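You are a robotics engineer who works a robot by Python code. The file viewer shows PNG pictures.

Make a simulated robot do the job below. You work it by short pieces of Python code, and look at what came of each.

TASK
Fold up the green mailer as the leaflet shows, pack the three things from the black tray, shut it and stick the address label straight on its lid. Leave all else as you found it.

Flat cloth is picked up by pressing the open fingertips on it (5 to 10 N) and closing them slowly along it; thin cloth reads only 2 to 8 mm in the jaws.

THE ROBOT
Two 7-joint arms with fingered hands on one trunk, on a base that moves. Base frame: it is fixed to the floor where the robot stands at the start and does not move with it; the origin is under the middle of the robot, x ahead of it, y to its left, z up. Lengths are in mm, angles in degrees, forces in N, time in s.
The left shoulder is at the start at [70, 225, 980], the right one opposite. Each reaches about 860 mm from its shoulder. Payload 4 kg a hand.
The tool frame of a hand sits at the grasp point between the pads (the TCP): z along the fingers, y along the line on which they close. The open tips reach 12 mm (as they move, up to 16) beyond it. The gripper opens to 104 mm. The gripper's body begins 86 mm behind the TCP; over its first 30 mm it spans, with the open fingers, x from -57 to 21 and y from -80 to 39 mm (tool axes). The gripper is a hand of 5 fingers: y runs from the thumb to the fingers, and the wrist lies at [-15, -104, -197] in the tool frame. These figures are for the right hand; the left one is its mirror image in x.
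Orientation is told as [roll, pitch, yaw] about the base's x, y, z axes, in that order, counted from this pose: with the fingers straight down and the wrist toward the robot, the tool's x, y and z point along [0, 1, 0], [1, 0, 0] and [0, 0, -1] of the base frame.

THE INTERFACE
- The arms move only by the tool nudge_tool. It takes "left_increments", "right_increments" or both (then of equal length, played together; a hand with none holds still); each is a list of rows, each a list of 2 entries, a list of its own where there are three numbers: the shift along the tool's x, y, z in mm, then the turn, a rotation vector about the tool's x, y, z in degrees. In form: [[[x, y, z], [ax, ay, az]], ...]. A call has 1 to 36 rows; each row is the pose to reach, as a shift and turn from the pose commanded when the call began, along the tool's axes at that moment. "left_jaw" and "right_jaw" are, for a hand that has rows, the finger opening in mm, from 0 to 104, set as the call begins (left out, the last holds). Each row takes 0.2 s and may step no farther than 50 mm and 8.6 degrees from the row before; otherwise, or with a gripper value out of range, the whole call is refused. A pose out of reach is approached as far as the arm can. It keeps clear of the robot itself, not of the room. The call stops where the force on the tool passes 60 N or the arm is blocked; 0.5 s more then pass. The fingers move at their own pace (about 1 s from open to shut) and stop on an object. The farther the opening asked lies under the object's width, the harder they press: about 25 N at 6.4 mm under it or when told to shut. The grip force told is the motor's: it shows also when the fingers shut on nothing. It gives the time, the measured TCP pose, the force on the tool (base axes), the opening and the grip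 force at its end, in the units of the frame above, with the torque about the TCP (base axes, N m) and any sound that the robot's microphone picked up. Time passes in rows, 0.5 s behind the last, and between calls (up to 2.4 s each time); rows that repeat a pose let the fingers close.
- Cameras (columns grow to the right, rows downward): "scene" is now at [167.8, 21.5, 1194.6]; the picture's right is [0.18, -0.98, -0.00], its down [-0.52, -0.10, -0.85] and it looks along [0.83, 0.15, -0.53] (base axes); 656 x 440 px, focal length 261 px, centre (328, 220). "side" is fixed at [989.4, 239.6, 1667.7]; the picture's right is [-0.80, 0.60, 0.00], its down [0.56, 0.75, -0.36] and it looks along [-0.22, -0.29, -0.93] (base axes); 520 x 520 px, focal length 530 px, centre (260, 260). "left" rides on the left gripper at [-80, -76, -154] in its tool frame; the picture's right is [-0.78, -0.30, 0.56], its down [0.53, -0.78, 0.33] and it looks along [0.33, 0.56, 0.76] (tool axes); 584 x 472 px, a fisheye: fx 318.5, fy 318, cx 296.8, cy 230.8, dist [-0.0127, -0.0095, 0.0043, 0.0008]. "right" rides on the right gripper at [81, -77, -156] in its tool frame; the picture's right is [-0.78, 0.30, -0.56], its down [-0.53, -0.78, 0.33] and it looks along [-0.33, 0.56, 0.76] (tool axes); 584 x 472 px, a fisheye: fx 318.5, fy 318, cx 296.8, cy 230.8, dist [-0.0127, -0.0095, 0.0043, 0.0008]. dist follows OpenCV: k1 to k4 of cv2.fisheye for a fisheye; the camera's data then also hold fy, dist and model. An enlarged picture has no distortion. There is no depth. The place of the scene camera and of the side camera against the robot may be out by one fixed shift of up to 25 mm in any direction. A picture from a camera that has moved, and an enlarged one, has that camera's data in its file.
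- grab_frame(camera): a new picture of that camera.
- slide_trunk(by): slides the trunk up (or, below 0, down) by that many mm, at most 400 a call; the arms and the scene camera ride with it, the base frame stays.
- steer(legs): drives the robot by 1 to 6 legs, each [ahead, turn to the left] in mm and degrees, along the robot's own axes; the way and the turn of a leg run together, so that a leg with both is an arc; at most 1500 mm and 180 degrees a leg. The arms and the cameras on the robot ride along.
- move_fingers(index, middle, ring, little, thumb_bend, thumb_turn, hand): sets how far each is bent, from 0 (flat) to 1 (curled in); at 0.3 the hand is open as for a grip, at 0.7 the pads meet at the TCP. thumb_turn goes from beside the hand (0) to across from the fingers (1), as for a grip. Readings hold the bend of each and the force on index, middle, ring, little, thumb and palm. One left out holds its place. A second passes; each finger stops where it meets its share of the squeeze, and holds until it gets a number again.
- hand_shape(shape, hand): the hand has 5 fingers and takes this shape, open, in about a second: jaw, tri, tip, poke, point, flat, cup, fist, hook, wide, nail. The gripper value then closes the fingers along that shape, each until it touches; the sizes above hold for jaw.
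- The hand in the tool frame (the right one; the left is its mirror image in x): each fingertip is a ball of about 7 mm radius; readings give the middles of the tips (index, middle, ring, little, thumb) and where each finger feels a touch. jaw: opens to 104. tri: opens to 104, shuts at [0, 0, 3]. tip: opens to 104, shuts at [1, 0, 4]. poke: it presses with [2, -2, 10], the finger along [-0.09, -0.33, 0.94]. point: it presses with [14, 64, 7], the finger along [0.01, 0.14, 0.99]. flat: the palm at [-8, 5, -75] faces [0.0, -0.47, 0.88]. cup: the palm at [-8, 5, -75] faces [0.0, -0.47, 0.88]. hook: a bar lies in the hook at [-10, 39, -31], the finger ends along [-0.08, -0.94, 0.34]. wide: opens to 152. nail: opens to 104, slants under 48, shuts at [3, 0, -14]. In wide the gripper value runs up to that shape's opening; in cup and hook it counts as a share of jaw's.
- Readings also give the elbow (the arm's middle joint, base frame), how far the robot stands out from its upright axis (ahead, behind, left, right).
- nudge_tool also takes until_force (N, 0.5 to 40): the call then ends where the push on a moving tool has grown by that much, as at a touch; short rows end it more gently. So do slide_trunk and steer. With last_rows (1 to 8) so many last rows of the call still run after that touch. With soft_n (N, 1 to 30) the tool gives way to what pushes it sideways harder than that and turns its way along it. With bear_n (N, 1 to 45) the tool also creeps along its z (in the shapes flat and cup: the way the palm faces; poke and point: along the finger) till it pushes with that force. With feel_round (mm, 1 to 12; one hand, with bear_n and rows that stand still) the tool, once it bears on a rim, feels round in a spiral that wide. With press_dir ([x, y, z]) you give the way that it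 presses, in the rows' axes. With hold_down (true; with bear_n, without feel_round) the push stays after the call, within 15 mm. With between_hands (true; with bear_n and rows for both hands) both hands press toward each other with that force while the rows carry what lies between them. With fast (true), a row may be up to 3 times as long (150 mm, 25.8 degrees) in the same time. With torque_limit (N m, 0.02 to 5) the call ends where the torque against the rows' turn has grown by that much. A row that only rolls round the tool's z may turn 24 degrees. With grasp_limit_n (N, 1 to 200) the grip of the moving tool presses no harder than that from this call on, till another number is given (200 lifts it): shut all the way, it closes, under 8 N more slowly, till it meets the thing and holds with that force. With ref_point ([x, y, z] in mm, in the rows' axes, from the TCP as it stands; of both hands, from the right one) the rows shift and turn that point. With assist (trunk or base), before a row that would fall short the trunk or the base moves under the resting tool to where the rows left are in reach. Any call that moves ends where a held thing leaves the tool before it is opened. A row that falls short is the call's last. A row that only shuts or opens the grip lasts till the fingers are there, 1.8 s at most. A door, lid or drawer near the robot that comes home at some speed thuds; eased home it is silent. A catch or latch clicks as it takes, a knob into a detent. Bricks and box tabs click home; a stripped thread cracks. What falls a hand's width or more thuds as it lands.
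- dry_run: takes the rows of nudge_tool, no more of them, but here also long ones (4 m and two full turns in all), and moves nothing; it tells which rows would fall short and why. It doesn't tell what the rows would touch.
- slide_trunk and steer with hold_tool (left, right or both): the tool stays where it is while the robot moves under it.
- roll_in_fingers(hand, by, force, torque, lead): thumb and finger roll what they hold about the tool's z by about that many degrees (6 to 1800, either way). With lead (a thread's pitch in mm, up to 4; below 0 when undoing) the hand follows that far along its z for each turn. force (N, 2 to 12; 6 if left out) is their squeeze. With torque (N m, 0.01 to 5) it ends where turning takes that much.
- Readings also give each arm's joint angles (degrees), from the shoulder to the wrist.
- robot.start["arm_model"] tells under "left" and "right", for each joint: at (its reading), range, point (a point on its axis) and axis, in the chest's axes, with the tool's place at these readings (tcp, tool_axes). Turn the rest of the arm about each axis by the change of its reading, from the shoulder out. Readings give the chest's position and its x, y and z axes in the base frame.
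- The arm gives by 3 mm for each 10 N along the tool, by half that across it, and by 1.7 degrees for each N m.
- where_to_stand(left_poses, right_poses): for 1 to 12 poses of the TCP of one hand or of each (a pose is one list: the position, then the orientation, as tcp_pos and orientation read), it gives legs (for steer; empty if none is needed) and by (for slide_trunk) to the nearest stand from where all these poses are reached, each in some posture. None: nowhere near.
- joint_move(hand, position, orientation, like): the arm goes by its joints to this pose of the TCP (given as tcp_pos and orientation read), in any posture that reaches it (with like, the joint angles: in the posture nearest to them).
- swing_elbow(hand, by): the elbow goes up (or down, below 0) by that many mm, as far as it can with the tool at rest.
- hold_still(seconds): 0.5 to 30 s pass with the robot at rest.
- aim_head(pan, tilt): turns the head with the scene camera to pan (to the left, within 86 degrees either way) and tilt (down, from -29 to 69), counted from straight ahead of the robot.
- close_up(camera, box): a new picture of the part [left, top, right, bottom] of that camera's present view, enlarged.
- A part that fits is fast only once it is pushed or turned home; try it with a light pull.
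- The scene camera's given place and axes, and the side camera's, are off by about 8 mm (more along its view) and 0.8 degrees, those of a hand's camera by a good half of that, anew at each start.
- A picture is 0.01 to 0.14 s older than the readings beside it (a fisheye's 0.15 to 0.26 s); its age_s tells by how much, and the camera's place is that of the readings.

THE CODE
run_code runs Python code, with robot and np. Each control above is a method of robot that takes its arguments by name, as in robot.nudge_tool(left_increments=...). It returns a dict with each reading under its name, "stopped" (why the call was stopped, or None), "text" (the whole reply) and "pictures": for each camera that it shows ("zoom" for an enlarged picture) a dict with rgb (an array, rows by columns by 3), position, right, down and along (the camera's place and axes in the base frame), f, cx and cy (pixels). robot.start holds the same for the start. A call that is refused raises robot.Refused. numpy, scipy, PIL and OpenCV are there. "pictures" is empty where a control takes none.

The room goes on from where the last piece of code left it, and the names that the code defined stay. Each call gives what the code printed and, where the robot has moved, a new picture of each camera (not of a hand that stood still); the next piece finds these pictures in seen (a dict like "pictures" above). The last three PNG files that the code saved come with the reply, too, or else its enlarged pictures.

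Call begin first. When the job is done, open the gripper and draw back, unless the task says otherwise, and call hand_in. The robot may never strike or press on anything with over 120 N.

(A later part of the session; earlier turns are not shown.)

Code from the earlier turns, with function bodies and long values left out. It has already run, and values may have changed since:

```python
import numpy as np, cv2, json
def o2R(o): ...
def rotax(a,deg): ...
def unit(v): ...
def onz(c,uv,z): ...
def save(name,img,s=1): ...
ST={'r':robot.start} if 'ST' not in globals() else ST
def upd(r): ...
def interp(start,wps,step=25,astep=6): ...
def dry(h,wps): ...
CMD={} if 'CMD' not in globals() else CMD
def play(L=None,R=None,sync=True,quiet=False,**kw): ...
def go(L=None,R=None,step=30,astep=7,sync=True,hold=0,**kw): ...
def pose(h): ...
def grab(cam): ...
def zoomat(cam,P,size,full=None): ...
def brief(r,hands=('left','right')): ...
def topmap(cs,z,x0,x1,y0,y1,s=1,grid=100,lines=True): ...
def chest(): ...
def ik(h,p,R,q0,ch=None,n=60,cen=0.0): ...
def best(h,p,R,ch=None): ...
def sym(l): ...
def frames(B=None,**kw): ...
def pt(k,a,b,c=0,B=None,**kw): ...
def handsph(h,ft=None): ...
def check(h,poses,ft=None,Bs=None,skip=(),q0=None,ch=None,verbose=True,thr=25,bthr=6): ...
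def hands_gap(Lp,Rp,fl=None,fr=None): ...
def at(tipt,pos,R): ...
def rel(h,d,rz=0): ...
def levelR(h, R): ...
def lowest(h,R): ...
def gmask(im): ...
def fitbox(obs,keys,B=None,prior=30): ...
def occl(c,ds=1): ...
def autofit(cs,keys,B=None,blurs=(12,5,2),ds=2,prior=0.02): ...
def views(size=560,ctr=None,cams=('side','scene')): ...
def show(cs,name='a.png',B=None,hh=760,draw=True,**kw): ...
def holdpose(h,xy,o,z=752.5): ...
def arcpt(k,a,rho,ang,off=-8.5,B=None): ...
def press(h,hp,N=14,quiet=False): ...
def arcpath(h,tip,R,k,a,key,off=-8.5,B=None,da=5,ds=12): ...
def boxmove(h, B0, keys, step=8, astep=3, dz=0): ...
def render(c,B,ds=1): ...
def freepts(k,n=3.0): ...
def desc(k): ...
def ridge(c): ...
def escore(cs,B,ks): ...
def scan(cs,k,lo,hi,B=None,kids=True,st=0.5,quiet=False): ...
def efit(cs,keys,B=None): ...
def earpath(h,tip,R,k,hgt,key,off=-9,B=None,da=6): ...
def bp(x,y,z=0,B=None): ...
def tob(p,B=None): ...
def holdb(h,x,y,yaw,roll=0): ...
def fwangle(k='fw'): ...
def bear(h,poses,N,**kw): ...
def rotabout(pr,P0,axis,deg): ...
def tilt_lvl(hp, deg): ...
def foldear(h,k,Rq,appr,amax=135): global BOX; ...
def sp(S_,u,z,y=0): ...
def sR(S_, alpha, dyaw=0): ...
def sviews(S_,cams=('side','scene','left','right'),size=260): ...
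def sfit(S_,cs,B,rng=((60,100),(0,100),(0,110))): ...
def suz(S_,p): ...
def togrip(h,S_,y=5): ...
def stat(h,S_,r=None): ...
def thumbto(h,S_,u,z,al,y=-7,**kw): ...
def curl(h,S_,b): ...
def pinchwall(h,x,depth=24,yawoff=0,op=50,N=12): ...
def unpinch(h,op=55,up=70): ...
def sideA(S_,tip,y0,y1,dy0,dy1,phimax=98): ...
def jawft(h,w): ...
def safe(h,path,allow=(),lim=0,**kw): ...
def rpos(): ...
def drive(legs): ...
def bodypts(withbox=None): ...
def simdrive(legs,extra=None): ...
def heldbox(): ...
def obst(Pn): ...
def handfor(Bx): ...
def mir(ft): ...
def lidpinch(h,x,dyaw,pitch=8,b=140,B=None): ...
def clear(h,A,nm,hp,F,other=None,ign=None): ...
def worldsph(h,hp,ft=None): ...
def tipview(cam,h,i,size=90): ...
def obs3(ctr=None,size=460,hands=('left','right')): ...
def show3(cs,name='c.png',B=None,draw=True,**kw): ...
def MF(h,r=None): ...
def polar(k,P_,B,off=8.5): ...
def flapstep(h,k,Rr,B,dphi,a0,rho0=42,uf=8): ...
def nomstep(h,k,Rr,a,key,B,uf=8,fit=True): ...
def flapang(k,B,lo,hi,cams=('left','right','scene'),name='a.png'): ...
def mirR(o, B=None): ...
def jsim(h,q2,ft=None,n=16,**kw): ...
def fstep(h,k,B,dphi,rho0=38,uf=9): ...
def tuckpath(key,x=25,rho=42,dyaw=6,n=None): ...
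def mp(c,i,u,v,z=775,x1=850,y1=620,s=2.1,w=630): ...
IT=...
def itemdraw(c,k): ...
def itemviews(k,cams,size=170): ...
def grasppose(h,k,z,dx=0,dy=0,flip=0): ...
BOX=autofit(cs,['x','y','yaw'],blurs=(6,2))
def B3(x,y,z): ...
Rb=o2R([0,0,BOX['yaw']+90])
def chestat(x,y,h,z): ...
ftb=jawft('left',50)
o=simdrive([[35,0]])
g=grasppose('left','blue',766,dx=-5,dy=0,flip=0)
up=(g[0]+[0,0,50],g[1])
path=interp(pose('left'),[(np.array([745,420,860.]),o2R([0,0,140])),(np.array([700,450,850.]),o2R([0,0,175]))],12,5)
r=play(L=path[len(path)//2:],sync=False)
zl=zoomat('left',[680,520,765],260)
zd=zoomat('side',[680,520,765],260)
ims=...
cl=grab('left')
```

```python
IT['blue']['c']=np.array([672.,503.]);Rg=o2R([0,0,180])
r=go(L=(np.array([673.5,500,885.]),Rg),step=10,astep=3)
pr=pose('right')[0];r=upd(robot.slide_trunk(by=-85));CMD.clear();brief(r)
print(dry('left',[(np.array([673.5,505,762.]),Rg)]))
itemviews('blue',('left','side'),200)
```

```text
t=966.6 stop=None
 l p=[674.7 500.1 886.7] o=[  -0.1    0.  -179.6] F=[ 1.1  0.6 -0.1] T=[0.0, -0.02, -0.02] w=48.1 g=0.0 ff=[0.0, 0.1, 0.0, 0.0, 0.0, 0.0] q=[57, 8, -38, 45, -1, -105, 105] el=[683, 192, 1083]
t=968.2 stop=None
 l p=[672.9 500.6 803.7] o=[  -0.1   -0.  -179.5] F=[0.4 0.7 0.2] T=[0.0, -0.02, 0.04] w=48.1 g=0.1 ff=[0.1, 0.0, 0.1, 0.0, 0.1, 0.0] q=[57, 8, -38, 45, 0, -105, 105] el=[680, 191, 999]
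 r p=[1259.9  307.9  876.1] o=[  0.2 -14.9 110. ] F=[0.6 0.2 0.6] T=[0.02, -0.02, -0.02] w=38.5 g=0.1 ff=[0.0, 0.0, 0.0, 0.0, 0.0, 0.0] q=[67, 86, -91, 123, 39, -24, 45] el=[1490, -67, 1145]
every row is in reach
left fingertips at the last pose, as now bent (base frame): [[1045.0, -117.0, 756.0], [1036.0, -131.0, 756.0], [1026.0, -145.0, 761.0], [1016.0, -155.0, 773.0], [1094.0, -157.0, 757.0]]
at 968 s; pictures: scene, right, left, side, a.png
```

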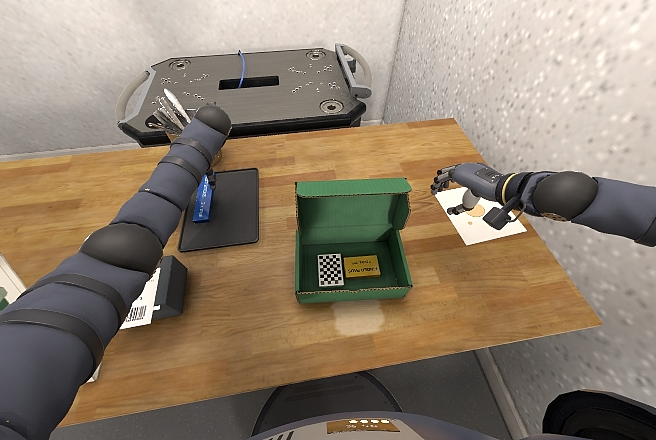

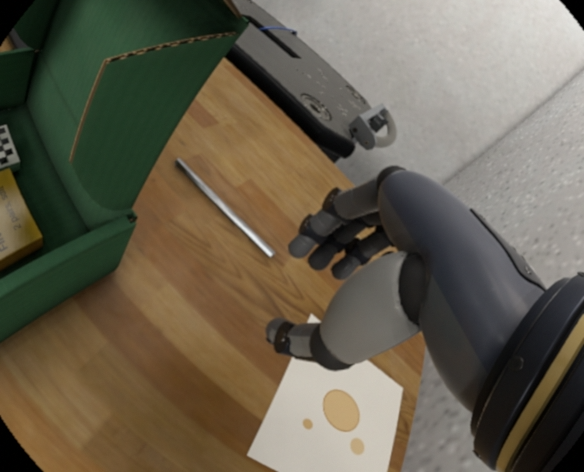

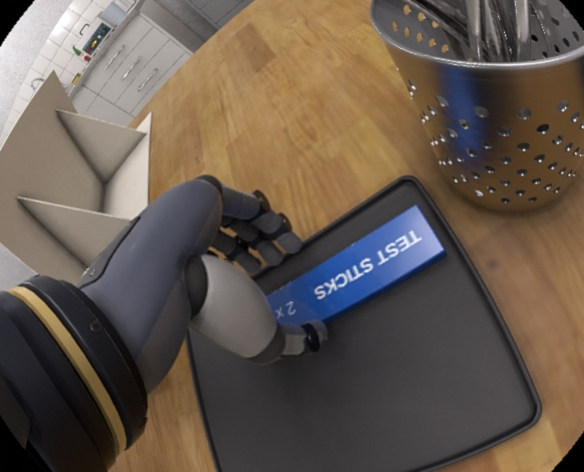

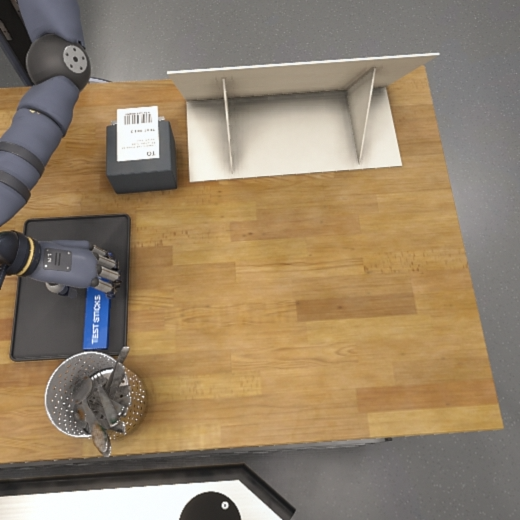

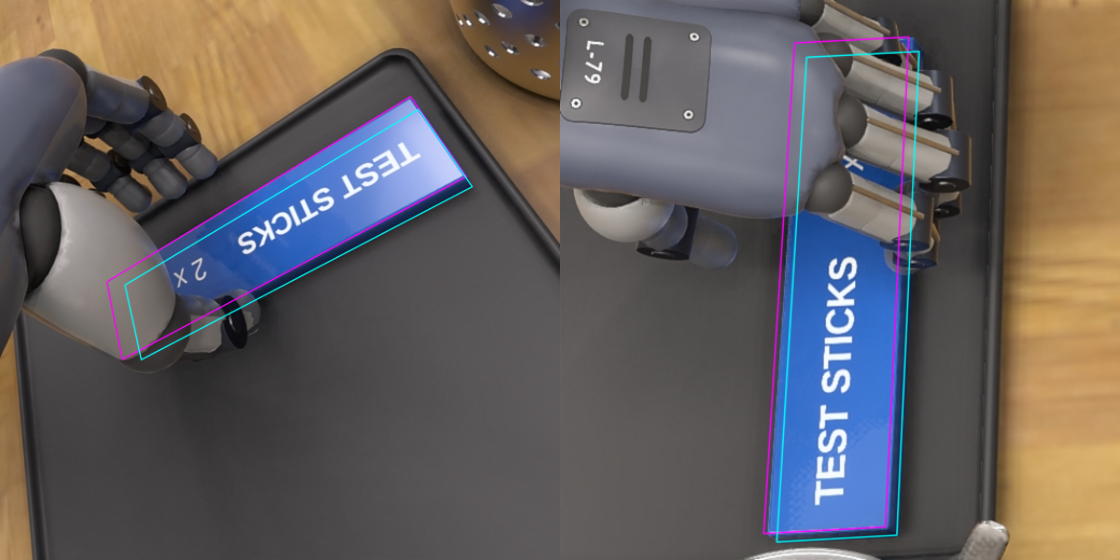

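```python
r=go(L=(np.array([672,504,780.]),Rg),step=5,until_force=3,quiet=True);assert not r['stopped']
r=go(L=(np.array([672,504,759.]),Rg),step=1.5,sync=False,until_force=2)
p,R=pose('left');r=play(L=[(p+[0,0,0.7],R)]*9,left_jaw=0,grasp_limit_n=14)
r=go(L=rel('left',[0,-3,30]),step=4,sync=False,hold=3)
c=zoomat('left',pose('left')[0],230);c2=zoomat('side',pose('left')[0],230);show3([c,c2],'a.png',draw=False)
```

```text
t=972.2 stop=stopped in row 10 (left hand): the force on the tool changed by as much as was asked; the commanded pose now lies on the row's line, as far along as the tool got
 l p=[674.7 504.4 766.6] o=[  0.    0.  179.9] F=[0.1 0.6 0. ] T=[0.0, 0.04, 0.01] w=48.8 g=0.0 ff=[0.0, 0.3, 0.1, 0.0, 0.1, 0.0] q=[57, 6, -38, 37, -1, -98, 106] el=[693, 194, 997]
  > stopped in row 10 (left hand): the force on the tool changed by as much as was asked; the commanded pose now lies on the row's line, as far along as the tool got
t=974.1 stop=None
 l p=[672.6 504.1 766.2] o=[  0.    0.  179.8] F=[ 0.6  0.2 -0.3] T=[-0.02, -0.01, -0.05] w=35.4 g=14.6 ff=[6.9, 3.8, 2.0, 0.0, 12.6, 0.0] q=[57, 6, -38, 37, -1, -98, 106] el=[693, 194, 997]
  > left_mean force: [-0.29, 0.1, -0.15]
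  > left_touch: [[-5.6, 20.0, 4.5], [10.7, 20.8, 4.1], [27.1, 20.0, 0.0], -, [0.5, -20.3, 3.1]]
  > right_mean force: [0.27, -0.04, 0.29]
t=976.4 stop=None
 l p=[673.  500.6 795.1] o=[  0.    0.  179.9] F=[ 0.  -0.2 -1. ] T=[-0.0, -0.01, -0.01] w=33.5 g=13.3 ff=[6.6, 3.6, 2.0, 0.0, 12.2, 0.0] q=[56, 8, -37, 45, -1, -104, 104] el=[682, 187, 1001]
  > left_mean force: [-0.15, 0.19, -1.79]
  > left_touch: [[-5.4, 19.3, 3.5], [11.5, 20.3, 4.3], [26.5, 20.1, -0.3], -, [0.2, -20.5, 3.4]]
  > right_mean force: [-0.1, 0.12, 0.04]
at 976 s; pictures: scene, left, side, a.png
```

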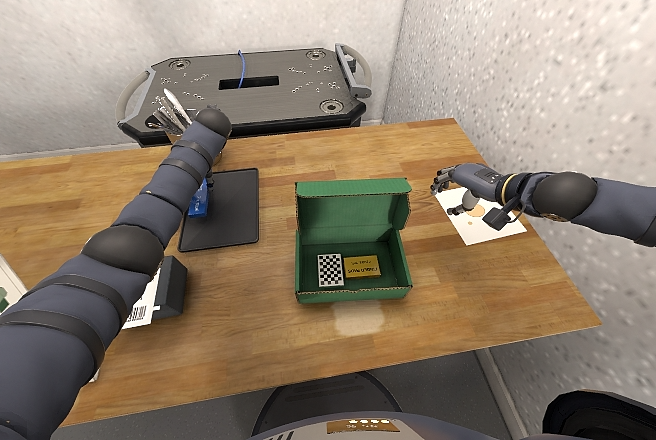

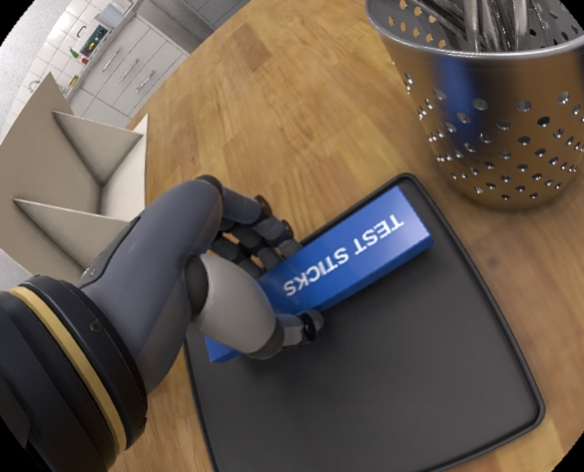

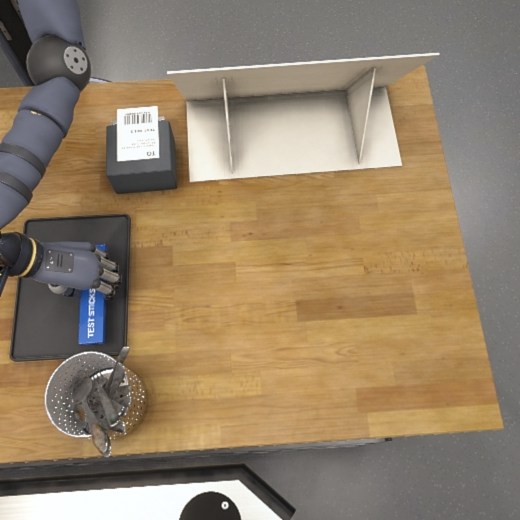

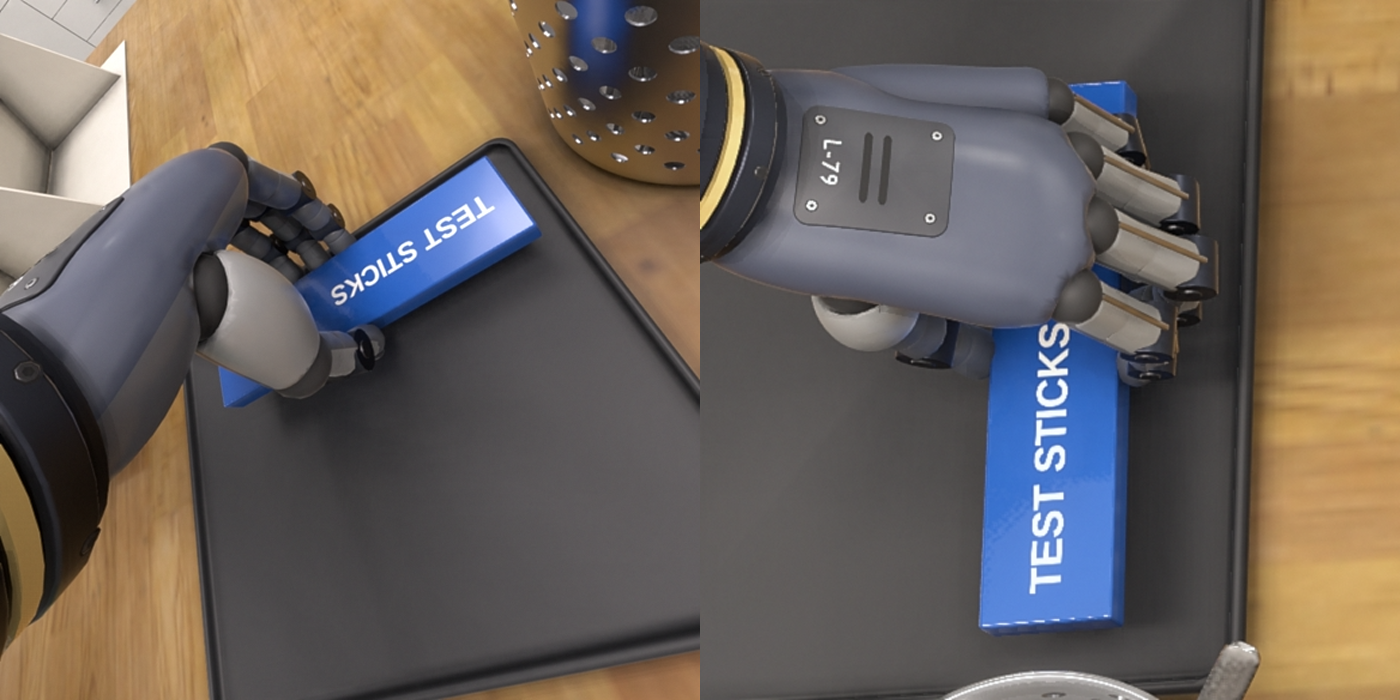

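```python
r=upd(robot.slide_trunk(by=90));CMD.clear()
path=interp(pose('left'),[(np.array([705,450,875.]),o2R([0,0,172])),(np.array([760,420,875.]),o2R([0,0,135])),(np.array([780,380,875.]),o2R([0,0,95]))],12,4)
safe('left',path,thr=90,bthr=40);r=play(L=path)
drive([[-70,0]])
Rb=o2R([0,0,BOX['yaw']+90])
path=interp(pose('left'),[(np.array([800,170,875.]),Rb),(np.array([920,170,868.]),Rb),(B3(1,-45,865),Rb),(B3(1,-18,855),Rb)],16,4)
safe('left',path,thr=90,bthr=20,lim=5);r=play(L=path)
cs=obs3();show3(cs)
```

```text
left rows 26 min joint margin 6 at 4 [42, 5, -24, 65, -18, -109, 93] ik err 0.0 at 9
  printer-arm 65@20
t=983.7 stop=None
 l p=[779.  378.5 876.3] o=[ 0.3  0.  95. ] F=[-0.   0.9 -2. ] T=[0.02, -0.01, -0.02] w=33.9 g=14.0 ff=[7.3, 3.6, 1.8, 0.1, 12.8, 0.0] q=[34, 36, -51, 107, 18, -80, 58] el=[538, 77, 1034]
  > left_touch: [[-5.5, 19.8, 3.6], [9.9, 18.5, 4.7], [28.2, 18.3, 1.1], -, [0.1, -19.9, 3.1]]
stop None at [ 937.2 -241.2   89. ] w 33.9 38.5 F [-0.2  0.9 -3. ] [ 0.3 -0.9  0.2] []
left rows 26 min joint margin 12 at 8 [32, 48, -68, 132, 12, -82, 70] ik err 0.0 at 15
  printer-little 83@1
t=991.0 stop=None
 l p=[1031.4  209.1  855.3] o=[-0.1  0.1 84.4] F=[ 0.4 -0.7 -1.6] T=[-0.01, -0.02, -0.02] w=33.9 g=13.7 ff=[7.0, 3.8, 1.1, 0.0, 11.9, 0.1] q=[32, 3, -68, 99, -2, -92, 64] el=[716, 19, 976]
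  > left_touch: [[-6.5, 20.0, 4.3], [10.4, 19.8, 4.4], [27.1, 19.4, 0.1], -, [1.2, -19.7, 2.4]]
at 991 s; pictures: scene, right, left, side, c.png
```

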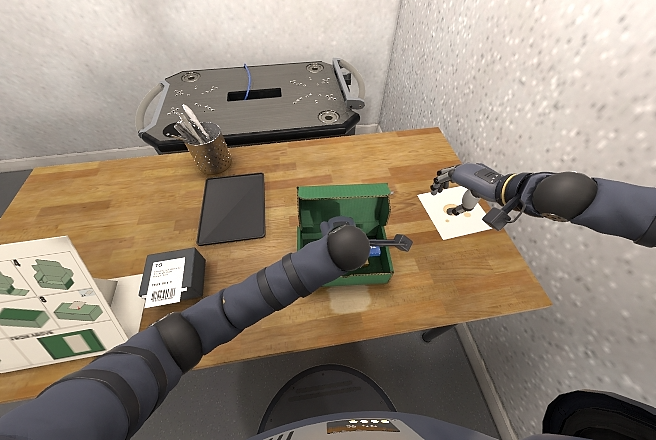

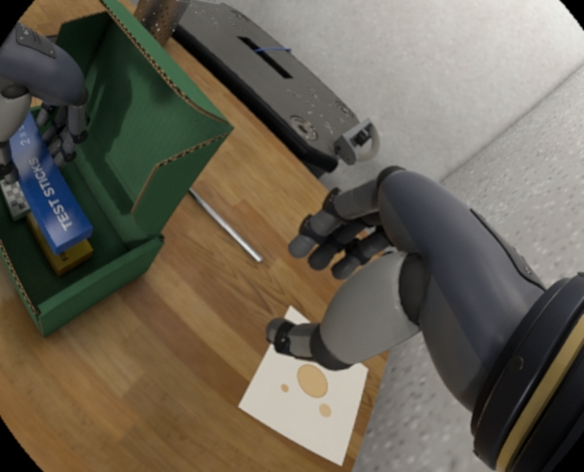

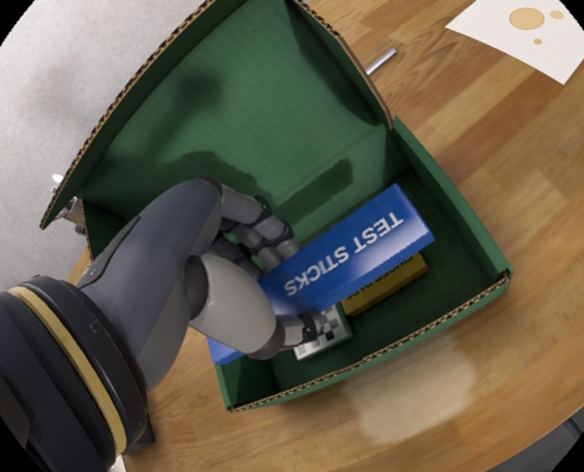

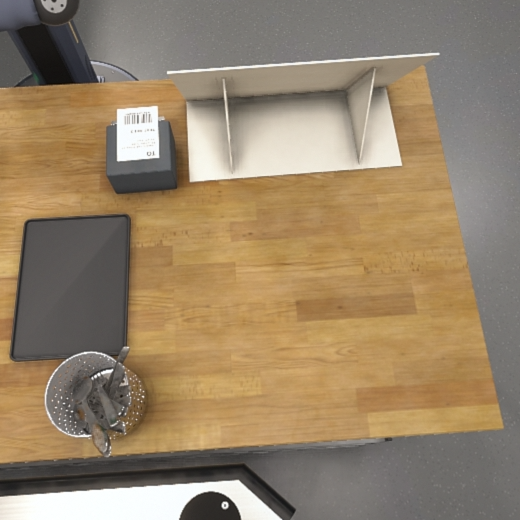

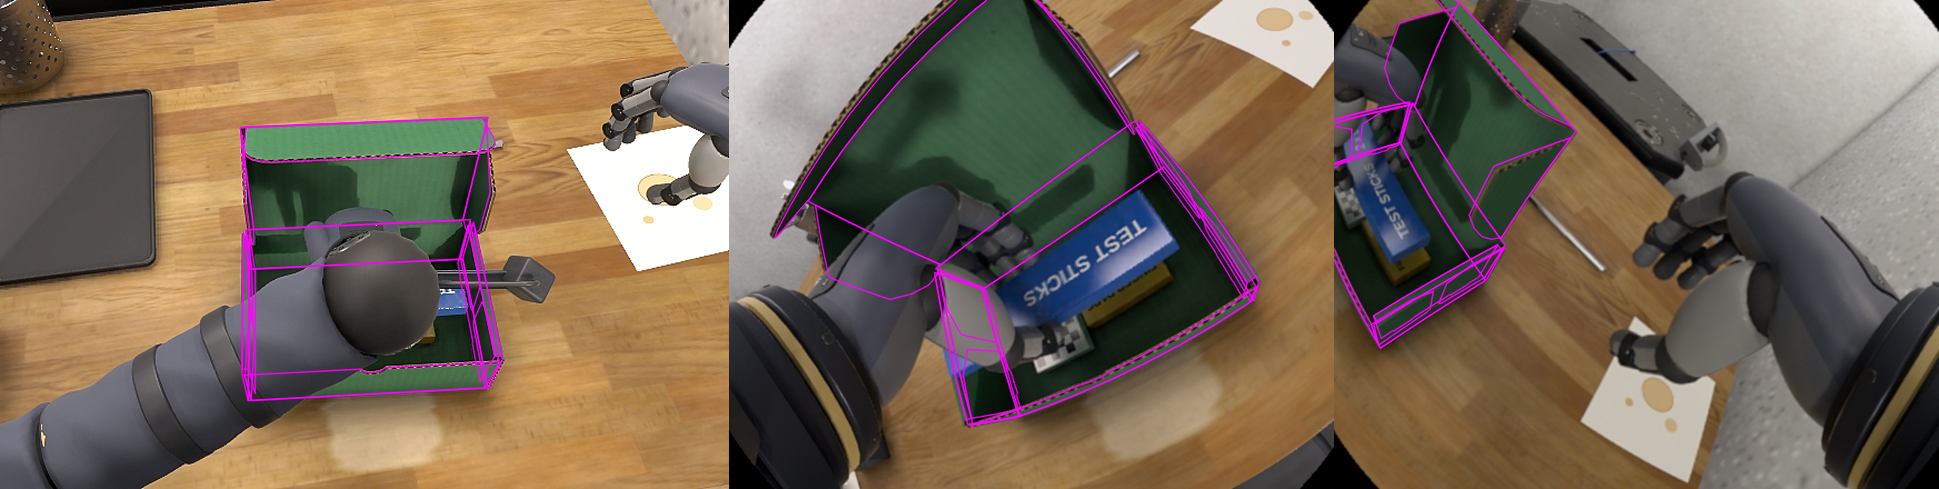

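```python
r=go(L=[(B3(1,0,825),Rb),(B3(1,0,795),Rb)],step=6,until_force=3,quiet=True);assert not r['stopped']
r=go(L=(B3(1,0,772),Rb),step=1.5,sync=False,until_force=2.5)
r=play(L=[pose('left')]*6,left_jaw=52,quiet=True)
r=go(L=[(B3(1,0,830),Rb),(B3(1,-35,870),Rb)],step=8,until_force=3,quiet=True);assert not r['stopped']
c=zoomat('left',B3(0,0,760),260);save('b.png',c['rgb'])
path=interp(pose('left'),[(B3(-40,-70,880),Rb),(np.array([830,150,900.]),o2R([0,0,60]))],20,5);safe('left',path,thr=60,bthr=15,lim=5);play(L=path,quiet=True)
c=zoomat('scene',B3(0,0,790),300);save('a.png',c['rgb'],1.5)
```

```text
t=997.0 stop=stopped in row 12 (left hand): the force on the tool changed by as much as was asked; the commanded pose now lies on the row's line, as far along as the tool got
 l p=[1034.3  226.8  782.4] o=[-0.2  0.  84.4] F=[ 0.4 -0.3 -1.3] T=[0.03, -0.04, -0.03] w=33.6 g=14.2 ff=[7.1, 3.8, 2.0, 0.0, 12.9, 0.0] q=[30, 2, -69, 86, -5, -79, 66] el=[722, 8, 968]
  > left_touch: [[-7.1, 19.8, 4.4], [11.3, 20.4, 3.7], [27.8, 19.0, -0.5], -, [-0.1, -19.8, 2.9]]
  > stopped in row 12 (left hand): the force on the tool changed by as much as was asked; the commanded pose now lies on the row's line, as far along as the tool got
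left rows 11 min joint margin 9 at 10 [33, 50, -64, 135, 24, -71, 47] ik err 0.0 at 4
at 1006 s; pictures: scene, left, side, b.png, a.png
```

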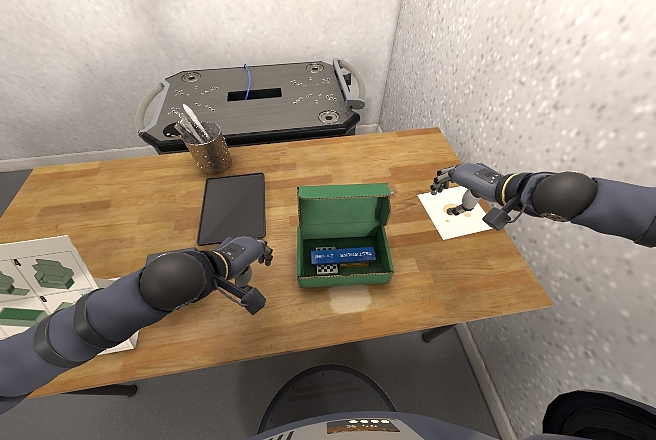

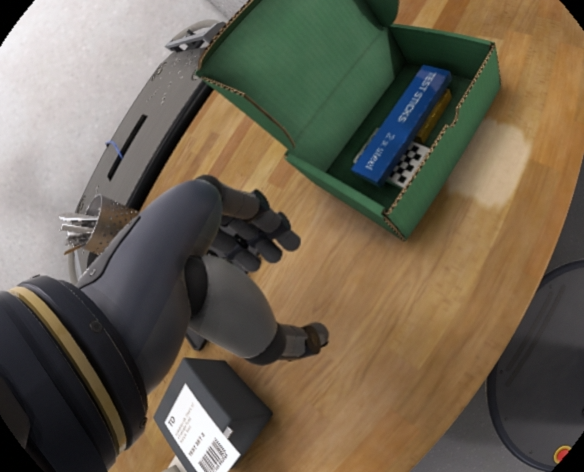

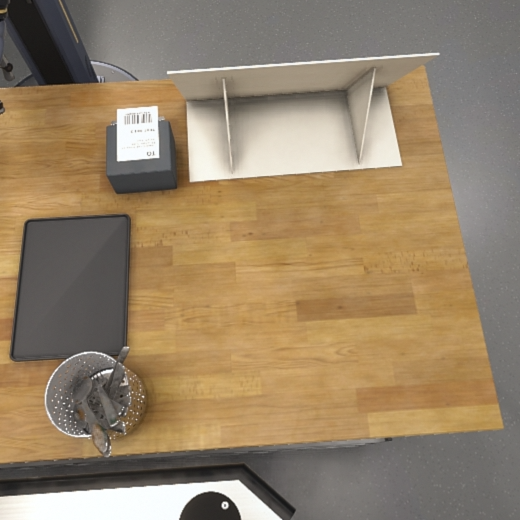

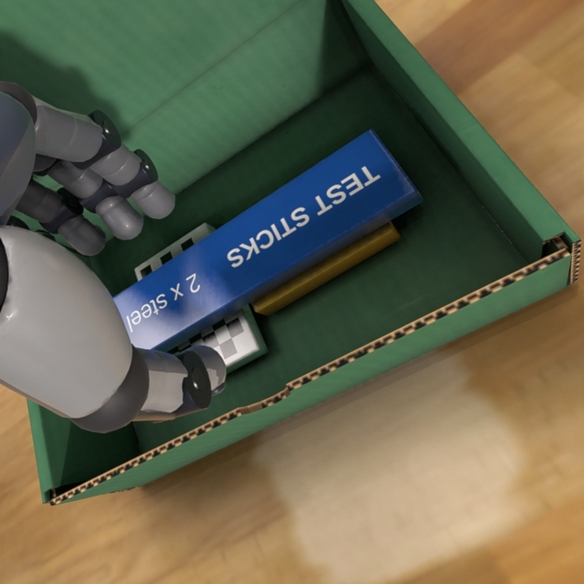

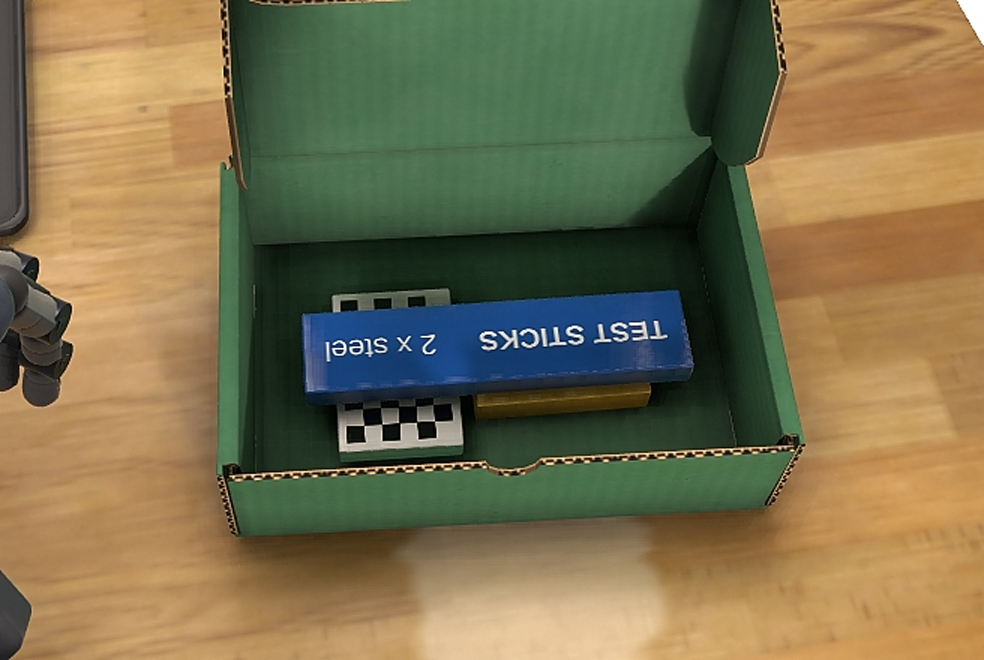

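```python
r=upd(robot.move_fingers(hand='left',index=0.5,middle=0.5,ring=0.5,little=0.45,thumb_bend=0.15));r=upd(robot.hold_still(seconds=1))
FTL=np.array(r['left_fingertips']);print(FTL,r['left_bend'])
CAMR=np.array([81,-77,-156.]);CAMRR=np.array([[-0.78,0.30,-0.56],[-0.53,-0.78,0.33],[-0.33,0.56,0.76]]).T
tgt=B3(30,-75,825);res=[];A,nm=handsph('right');F=frames()
for cp in ([1290,125,900],[1290,125,950],[1260,128,930]):
  for ro in range(-30,61,15):
    for pi in range(-60,1,15):
      for ya in range(90,181,15):
        R=o2R([ro,pi,ya]);p=np.array(cp)-R@CAMR;d=(R@CAMRR).T@unit(tgt-cp)
        th=np.degrees(np.arccos(d[2]));W=p+A[:,:3]@R.T
        if th>36 or d[0]>-0.2: continue
        cl_=min(clear('right',A,nm,(p,R),F).values())
        if cl_<35: continue
        q,e,m,pts=ik('right',p,R,ST['r']['right_joint angles'],n=40,cen=0.3)
        if e<1: res.append((round(m),cp,(ro,pi,ya),round(th),round(cl_),p.round().tolist(),q.round().tolist(),pts[3].round().tolist()))
res.sort(key=lambda a:-a[0])
for x in res[:10]: print(x)
```

```text
[[ -6.8  32.7   4.1]
 [ 10.8  33.1   4.1]
 [ 28.   33.5  -0.2]
 [ 41.   40.5 -12. ]
 [  6.  -70.4  -3.7]] [0.5, 0.5, 0.5, 0.45, 0.17, 1.0]
at 1008 s; pictures: scene, left, side
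```

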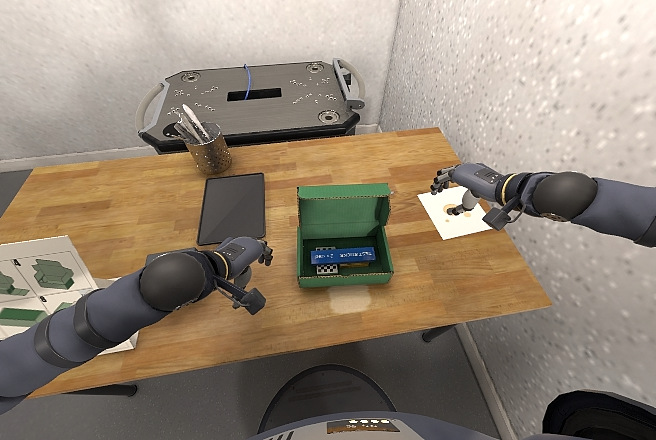

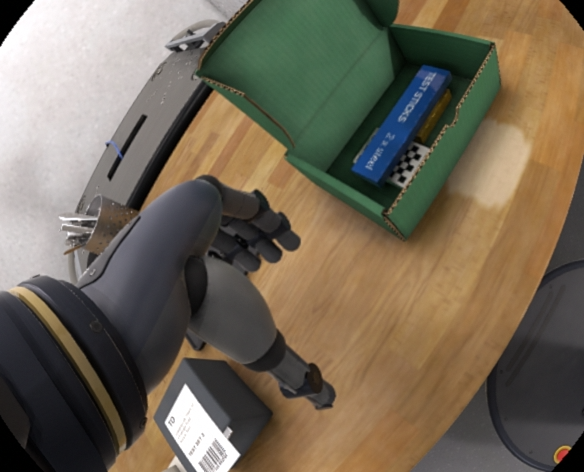

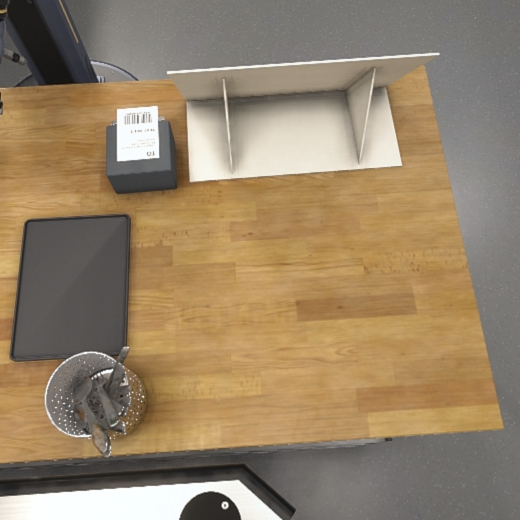

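```python
FP0=np.array([[14.5,63.5,-0.7],[-9.8,-6.7,-56.9],[-25,-10.7,-62.3],[-37.4,-9.2,-67.1],[18.4,30.3,-27.1]])
FJ={'point':FP0,'pointopen':np.vstack([FP0[:4],[15.9,-55.1,2]]),'jaw0':jawft('right',0),'jaw30':jawft('right',30)}
Fs=[frames(lid=L,tuck=t) for L,t in ((50,75),(68,105),(92,88))];res=[]
for nmf,ft in FJ.items():
    A,nm=handsph('right',ft);dt=np.linalg.norm(A[:,:3]-ft[0],axis=1);ign={'bw':np.where(nm=='index',np.clip(14-dt*0.3,0,14),0)}
    for x in (60,80):
      tp=pt('bw',x,42,-8.5)
      for ro in range(0,76,15):
        for pi in range(-45,46,15):
          for ya in range(105,226,15):
            R=o2R([ro,pi,ya]);hp=at(ft[0],tp,R);c=min(min(clear('right',A,nm,hp,F,None,ign).values()) for F in Fs[:2])
            if c>4: res.append((c,nmf,x,(ro,pi,ya),hp))
print(len(res));out=[]
for c,nmf,x,o,hp in res:
    q,e,m,pts=ik('right',*hp,[65,35,-92,37,-18,69,135],n=30,cen=0.3)
    if e<1 and m>12: out.append((round(c),nmf,x,o,round(m),(hp[0]+hp[1]@CAMR).round().tolist()))
out.sort(key=lambda a:(-a[0],a[2]))
for x in out[:20]: print(x)
```

```text
545
(14, 'pointopen', 60, (15, 45, 150), 12, [1073.0, 295.0, 1010.0])
(14, 'pointopen', 60, (30, 30, 150), 25, [1144.0, 305.0, 1008.0])
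(14, 'pointopen', 60, (30, 30, 165), 27, [1143.0, 316.0, 1008.0])
(14, 'pointopen', 60, (30, 45, 150), 18, [1094.0, 334.0, 1011.0])
(14, 'pointopen', 60, (30, 45, 165), 14, [1088.0, 331.0, 1011.0])
(14, 'pointopen', 80, (15, 45, 150), 14, [1093.0, 293.0, 1010.0])
(14, 'pointopen', 80, (30, 30, 150), 27, [1164.0, 303.0, 1008.0])
(14, 'pointopen', 80, (30, 30, 165), 27, [1163.0, 314.0, 1008.0])
(14, 'pointopen', 80, (30, 45, 150), 20, [1114.0, 332.0, 1011.0])
(14, 'pointopen', 80, (30, 45, 165), 18, [1108.0, 329.0, 1011.0])
(14, 'pointopen', 80, (45, 0, 135), 40, [1265.0, 250.0, 950.0])
(14, 'pointopen', 80, (45, 15, 135), 33, [1233.0, 282.0, 981.0])
(14, 'pointopen', 80, (45, 30, 135), 18, [1196.0, 319.0, 999.0])
(14, 'pointopen', 80, (60, 30, 135), 17, [1231.0, 338.0, 980.0])
(13, 'pointopen', 60, (30, 15, 150), 39, [1191.0, 278.0, 991.0])
(13, 'pointopen', 60, (30, 15, 165), 25, [1195.0, 302.0, 991.0])
(13, 'pointopen', 80, (30, 15, 150), 41, [1211.0, 276.0, 991.0])
(12, 'pointopen', 80, (30, 15, 135), 26, [1201.0, 254.0, 991.0])
(11, 'point', 60, (30, 45, 165), 14, [1088.0, 331.0, 1011.0])
(11, 'pointopen', 60, (15, 45, 165), 26, [1077.0, 288.0, 1010.0])
at 1008 s; pictures: none, as the robot has not moved
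```

```python
upd(robot.hand_shape(shape='point',hand='right'));upd(robot.move_fingers(hand='right',thumb_bend=0.35));r=upd(robot.hold_still(seconds=1));FPT=np.array(r['right_fingertips'])
RA=o2R([45,3,136]);tA=pt('bw',76,42,-10.5);HA=at(FPT[0],tA,RA);HA0=(HA[0]+[70,20,60],RA)
path=interp(pose('right'),[HA0],15,5);o=check('right',path+[HA],thr=70,bthr=20);print(best('right',*HA)[0].round(),best('right',*HA0)[0].round())
print(dry('right',[HA0,HA]))
```

```text
right rows 13 min joint margin 25 at 11 [48, 34, -38, 34, 103, -90, -48] ik err 0.0 at 11
  bw-index 2@12; bw-middle 16@12; eBP-middle 16@12; lid-index 16@12; sP-middle 15@12; table-index 36@12; table-little 27@12; table-middle 44@12; table-palm 51@12; table-ring 35@12; table-thumb 47@12
[ 55.  36. -88.  41. -35.  68. 125.] [ 61.  39. -87.  34. -36.  80. 125.]
every row is in reach
right fingertips at the last pose, as now bent (base frame): [[1329.0, -547.0, 793.0], [1400.0, -602.0, 820.0], [1415.0, -602.0, 813.0], [1426.0, -600.0, 808.0], [1348.0, -663.0, 803.0]]
at 1012 s; pictures: scene, right, side
```

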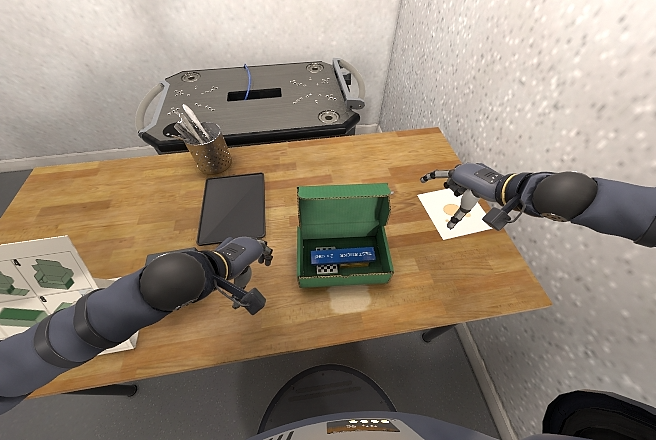

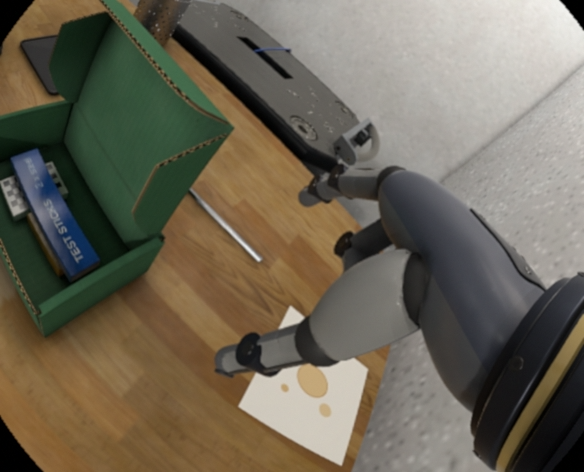

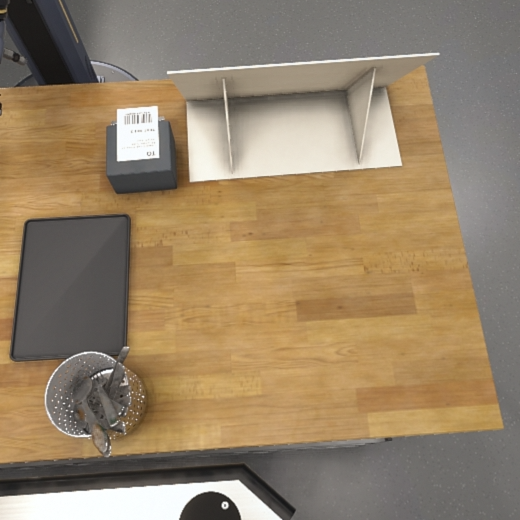

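```python
r=play(R=path,quiet=True)
cs=obs3();BOX=autofit(cs,['x','y','yaw','lid','tuck'],blurs=(5,2))
tA=pt('bw',76,42,-10.5);HA=at(FPT[0],tA,RA)
r=go(R=[(HA[0]+[10,12,3],RA),HA],step=6,until_force=2.5)
def lidpose(L,pitch,x=25,b=116,B=None,ft=None,off=-8.3):
    B={**(B or BOX),'lid':L};ft=FTL if ft is None else ft;R=rotax([0,0,1],B['yaw']+90)@o2R([0,pitch,0])
    return at((ft[0]+ft[1])/2,pt('lid',x,b,off,B),R)
def pit(L): return float(np.interp(L,[-10,15,40,66,95],[8,6,-8,-26,-26]))
Ls=np.arange(-8,58,3.);pl=[lidpose(L,pit(L)) for L in Ls];Bs=[{**BOX,'lid':max(L,0)} for L in Ls]
up=(pl[0][0]+[0,-8,85],pl[0][1])
ap_=interp(pose('left'),[(np.array([870,160,1020.]),o2R([0,0,72])),(np.array([960,220,1050.]),o2R([0,3,80])),up],20,5);dn=interp(up,[pl[0]],8)
check('left',ap_+dn,thr=60,bthr=14);q=best('left',*pl[0])[0]
check('left',pl,Bs=Bs,q0=q,bthr=14);print(hands_gap(pl,[pose('right')]))
cs=obs3();show3(cs)
```

```text
{'x': 1034.0, 'y': 225.9, 'yaw': -6.0, 'lid': -0.1, 'tuck': 70.8} cost 4603
t=1019.6 stop=None
 r p=[1170.7  269.7  786.4] o=[ 44.7   2.8 136. ] F=[0.4 0.4 0.4] T=[0.03, -0.01, 0.0] w=103.7 g=0.0 ff=[0.1, 0.0, 0.0, 0.1, 0.1, 0.0] q=[53, 36, -82, 42, 140, -69, -53] el=[1348, 48, 1087]
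left rows 31 min joint margin 4 at 5 [68, 43, -81, 140, 39, -89, 74] ik err 0.0 at 14
  lid-index 11@26; lid-middle 11@26; lid-ring 12@26; tuck-index 11@26; tuck-middle 11@26; tuck-ring 12@26; tuck-thumb -8@29
left rows 22 min joint margin 16 at 19 [49, 3, -89, 106, -2, -99, 86] ik err 0.0 at 9
  lid-index -0@3; lid-little 11@3; lid-middle 0@21; lid-ring 1@3; tuck-index 10@3; tuck-thumb -8@1
(115, 0, 'index', 'index')
at 1020 s; pictures: scene, right, side, c.png
```

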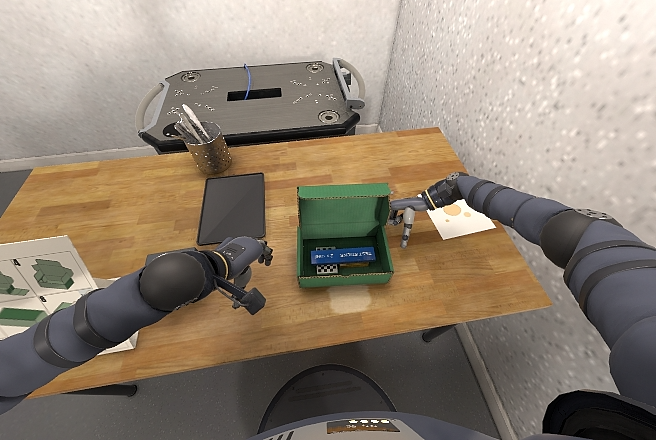

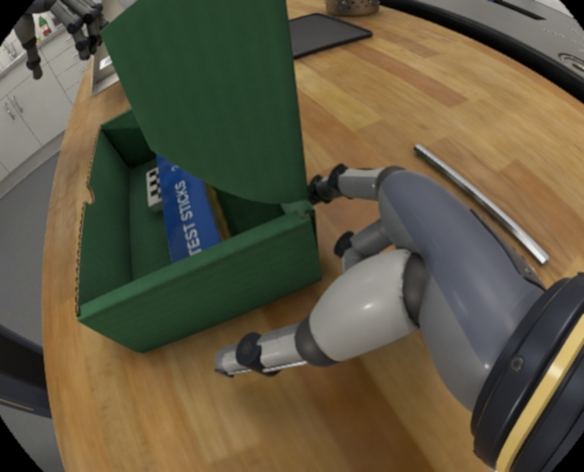

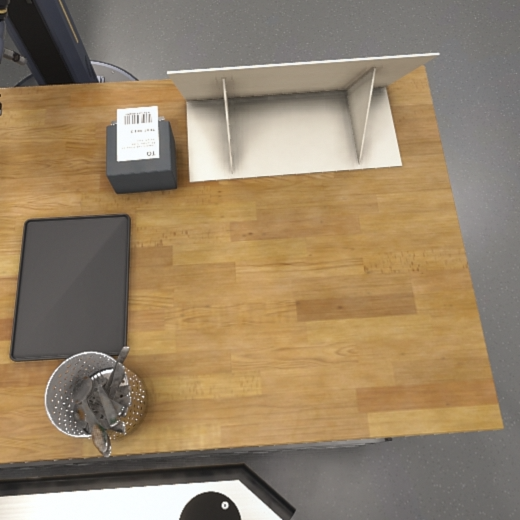

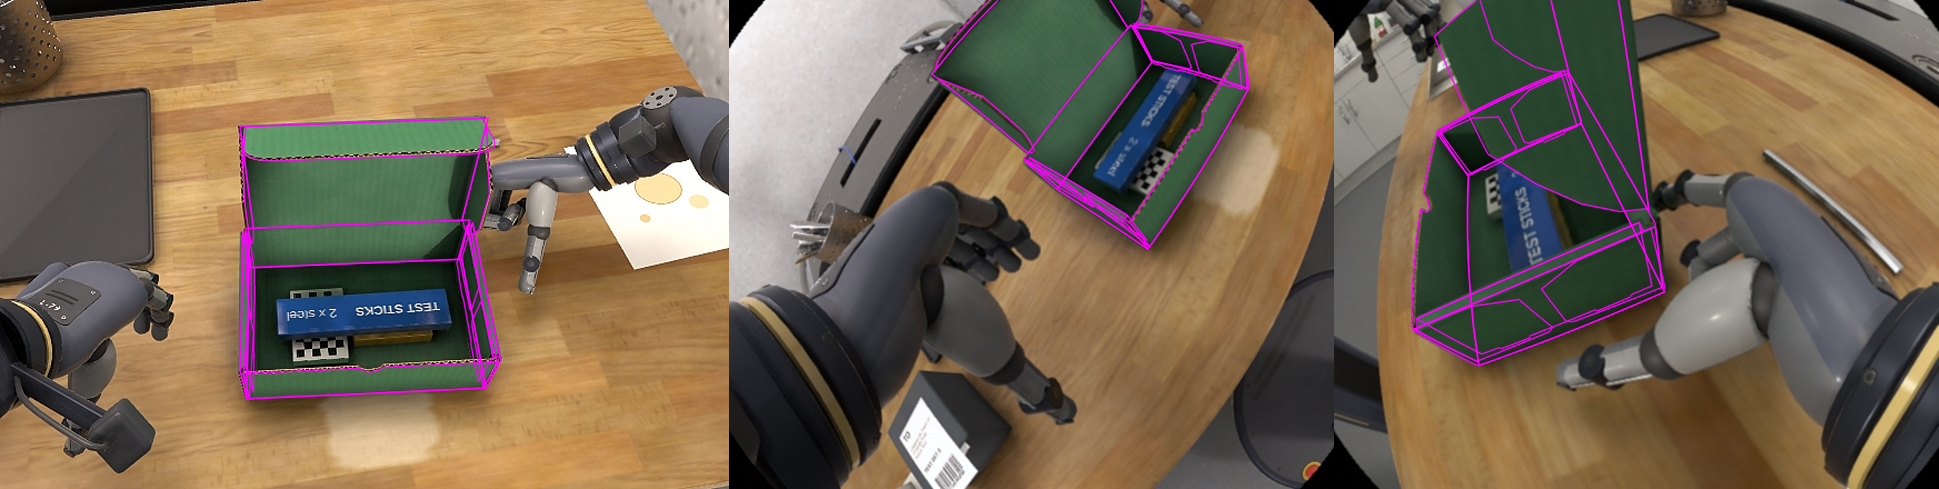

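```python
def pit(L): return float(np.interp(L,[-10,15,40,66,95],[6,2,-12,-26,-26]))
for b in (126,130):
    Ls=np.arange(-4,58,3.);pl=[lidpose(L,pit(L),b=b) for L in Ls];Bs=[{**BOX,'lid':max(L,0)} for L in Ls]
    up=(pl[0][0]+[0,-4,85],pl[0][1])
    ap_=interp(pose('left'),[(np.array([850,200,990.]),o2R([0,0,72])),(np.array([900,230,1040.]),o2R([0,0,78])),up],20,5);dn=interp(up,[pl[0]],8)
    check('left',ap_+dn,thr=60,bthr=14);q=best('left',*pl[0])[0]
    check('left',pl,Bs=Bs,q0=q,bthr=14)
print(dry('left',[ap_[6],ap_[12],up,pl[0],pl[10],pl[-1],lidpose(68,-26,b=110),lidpose(93,-26,b=110)]))
```

```text
left rows 30 min joint margin 9 at 1 [36, 47, -61, 135, 28, -79, 49] ik err 0.0 at 18
  lid-index 6@26; lid-middle 7@26; lid-ring 8@27; tuck-index 6@26; tuck-middle 7@26; tuck-ring 8@27; tuck-thumb -1@29
left rows 21 min joint margin 14 at 17 [47, 3, -88, 107, -6, -101, 83] ik err 0.0 at 7
  lid-index -0@2; lid-little 11@2; lid-middle 0@20; lid-ring 1@2; tuck-index 7@2; tuck-little 11@2; tuck-middle 10@2; tuck-ring 8@2; tuck-thumb -1@0
left rows 30 min joint margin 9 at 1 [36, 47, -61, 135, 28, -79, 49] ik err 0.0 at 18
  lid-index 7@27; lid-middle 7@27; lid-ring 8@27; tuck-index 7@27; tuck-middle 7@27; tuck-ring 8@27; tuck-thumb -0@29
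left rows 21 min joint margin 14 at 17 [49, 2, -89, 108, -4, -101, 85] ik err 0.0 at 7
  lid-index -0@2; lid-little 11@2; lid-middle 0@20; lid-ring 1@2; tuck-index 6@2; tuck-little 11@2; tuck-middle 7@2; tuck-ring 6@2; tuck-thumb -0@0
every row is in reach
left fingertips at the last pose, as now bent (base frame): [[1221.0, -617.0, 834.0], [1208.0, -606.0, 834.0], [1194.0, -596.0, 838.0], [1185.0, -585.0, 853.0], [1150.0, -684.0, 795.0]]
at 1020 s; pictures: scene, side
```

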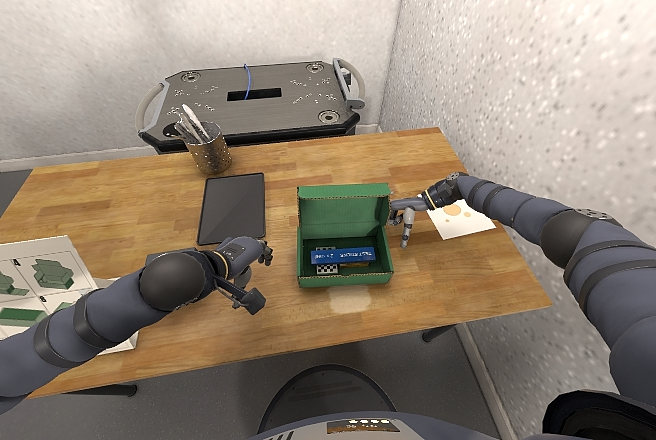

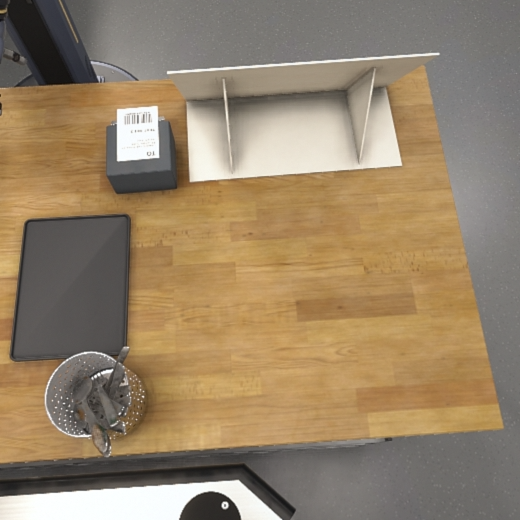

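```python
r=upd(robot.move_fingers(hand='left',thumb_bend=0.05));r=upd(robot.hold_still(seconds=0.8));FTL=np.array(r['left_fingertips']);print(FTL[4])
def pit(L): return float(np.interp(L,[-10,15,40,66,95],[1,0,-12,-26,-26]))
p0=lidpose(-4,pit(-4),b=128);up=(p0[0]+[0,-3,85],p0[1])
ap_=interp(pose('left'),[(np.array([850,200,990.]),o2R([0,0,72])),(np.array([900,230,1040.]),o2R([0,0,78])),up],20,5);dn=interp(up,[p0],6)
safe('left',ap_+dn,thr=60,bthr=8,lim=-1)
play(L=ap_,quiet=True);r=play(L=dn,sync=False,until_force=2.5,quiet=True);assert not r['stopped']
def lidto(L0,L1,b,uf=6,x=25,st=2.):
    n=int(abs(L1-L0)/st)+1;pl=[lidpose(L,pit(L),b=b,x=x) for L in np.linspace(L0,L1,n+1)[1:]]
    r=play(L=pl+[pl[-1]]*2,sync=False,until_force=uf,quiet=True);print('F',MF('left'),'ff',r['left_finger forces'],'right F',MF('right'),[l for l in r['text'].split('\n') if 'heard' in l]);return r
r=lidto(-4,32,128)
cs=obs3();B=autofit(cs,['x','y','yaw','lid'],{**BOX,'lid':30},blurs=(6,2));show3(cs,B=B)
c=[zoomat('scene',sp(s,8,75,45),120) for s in 'MP']+[zoomat('right',sp('P',8,75,45),120)];show3(c,'a.png',draw=False)
```

```text
[  6.4 -74.6  -6.2]
left rows 34 min joint margin 9 at 1 [36, 47, -61, 135, 28, -79, 49] ik err 0.0 at 18
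  lid-index 7@30; lid-middle 7@30; lid-ring 8@30; tuck-index 7@30; tuck-middle 7@30; tuck-ring 8@30; tuck-thumb 0@33
F [0.8 1.2 0.9] ff [0.0, 1.3, 0.0, 0.2, 0.0, 0.0] right F [0.  0.1 0. ] []
{'x': 1032.0, 'y': 211.1, 'yaw': -9.8, 'lid': 24.1} cost 2262
at 1034 s; pictures: scene, left, side, c.png, a.png
```

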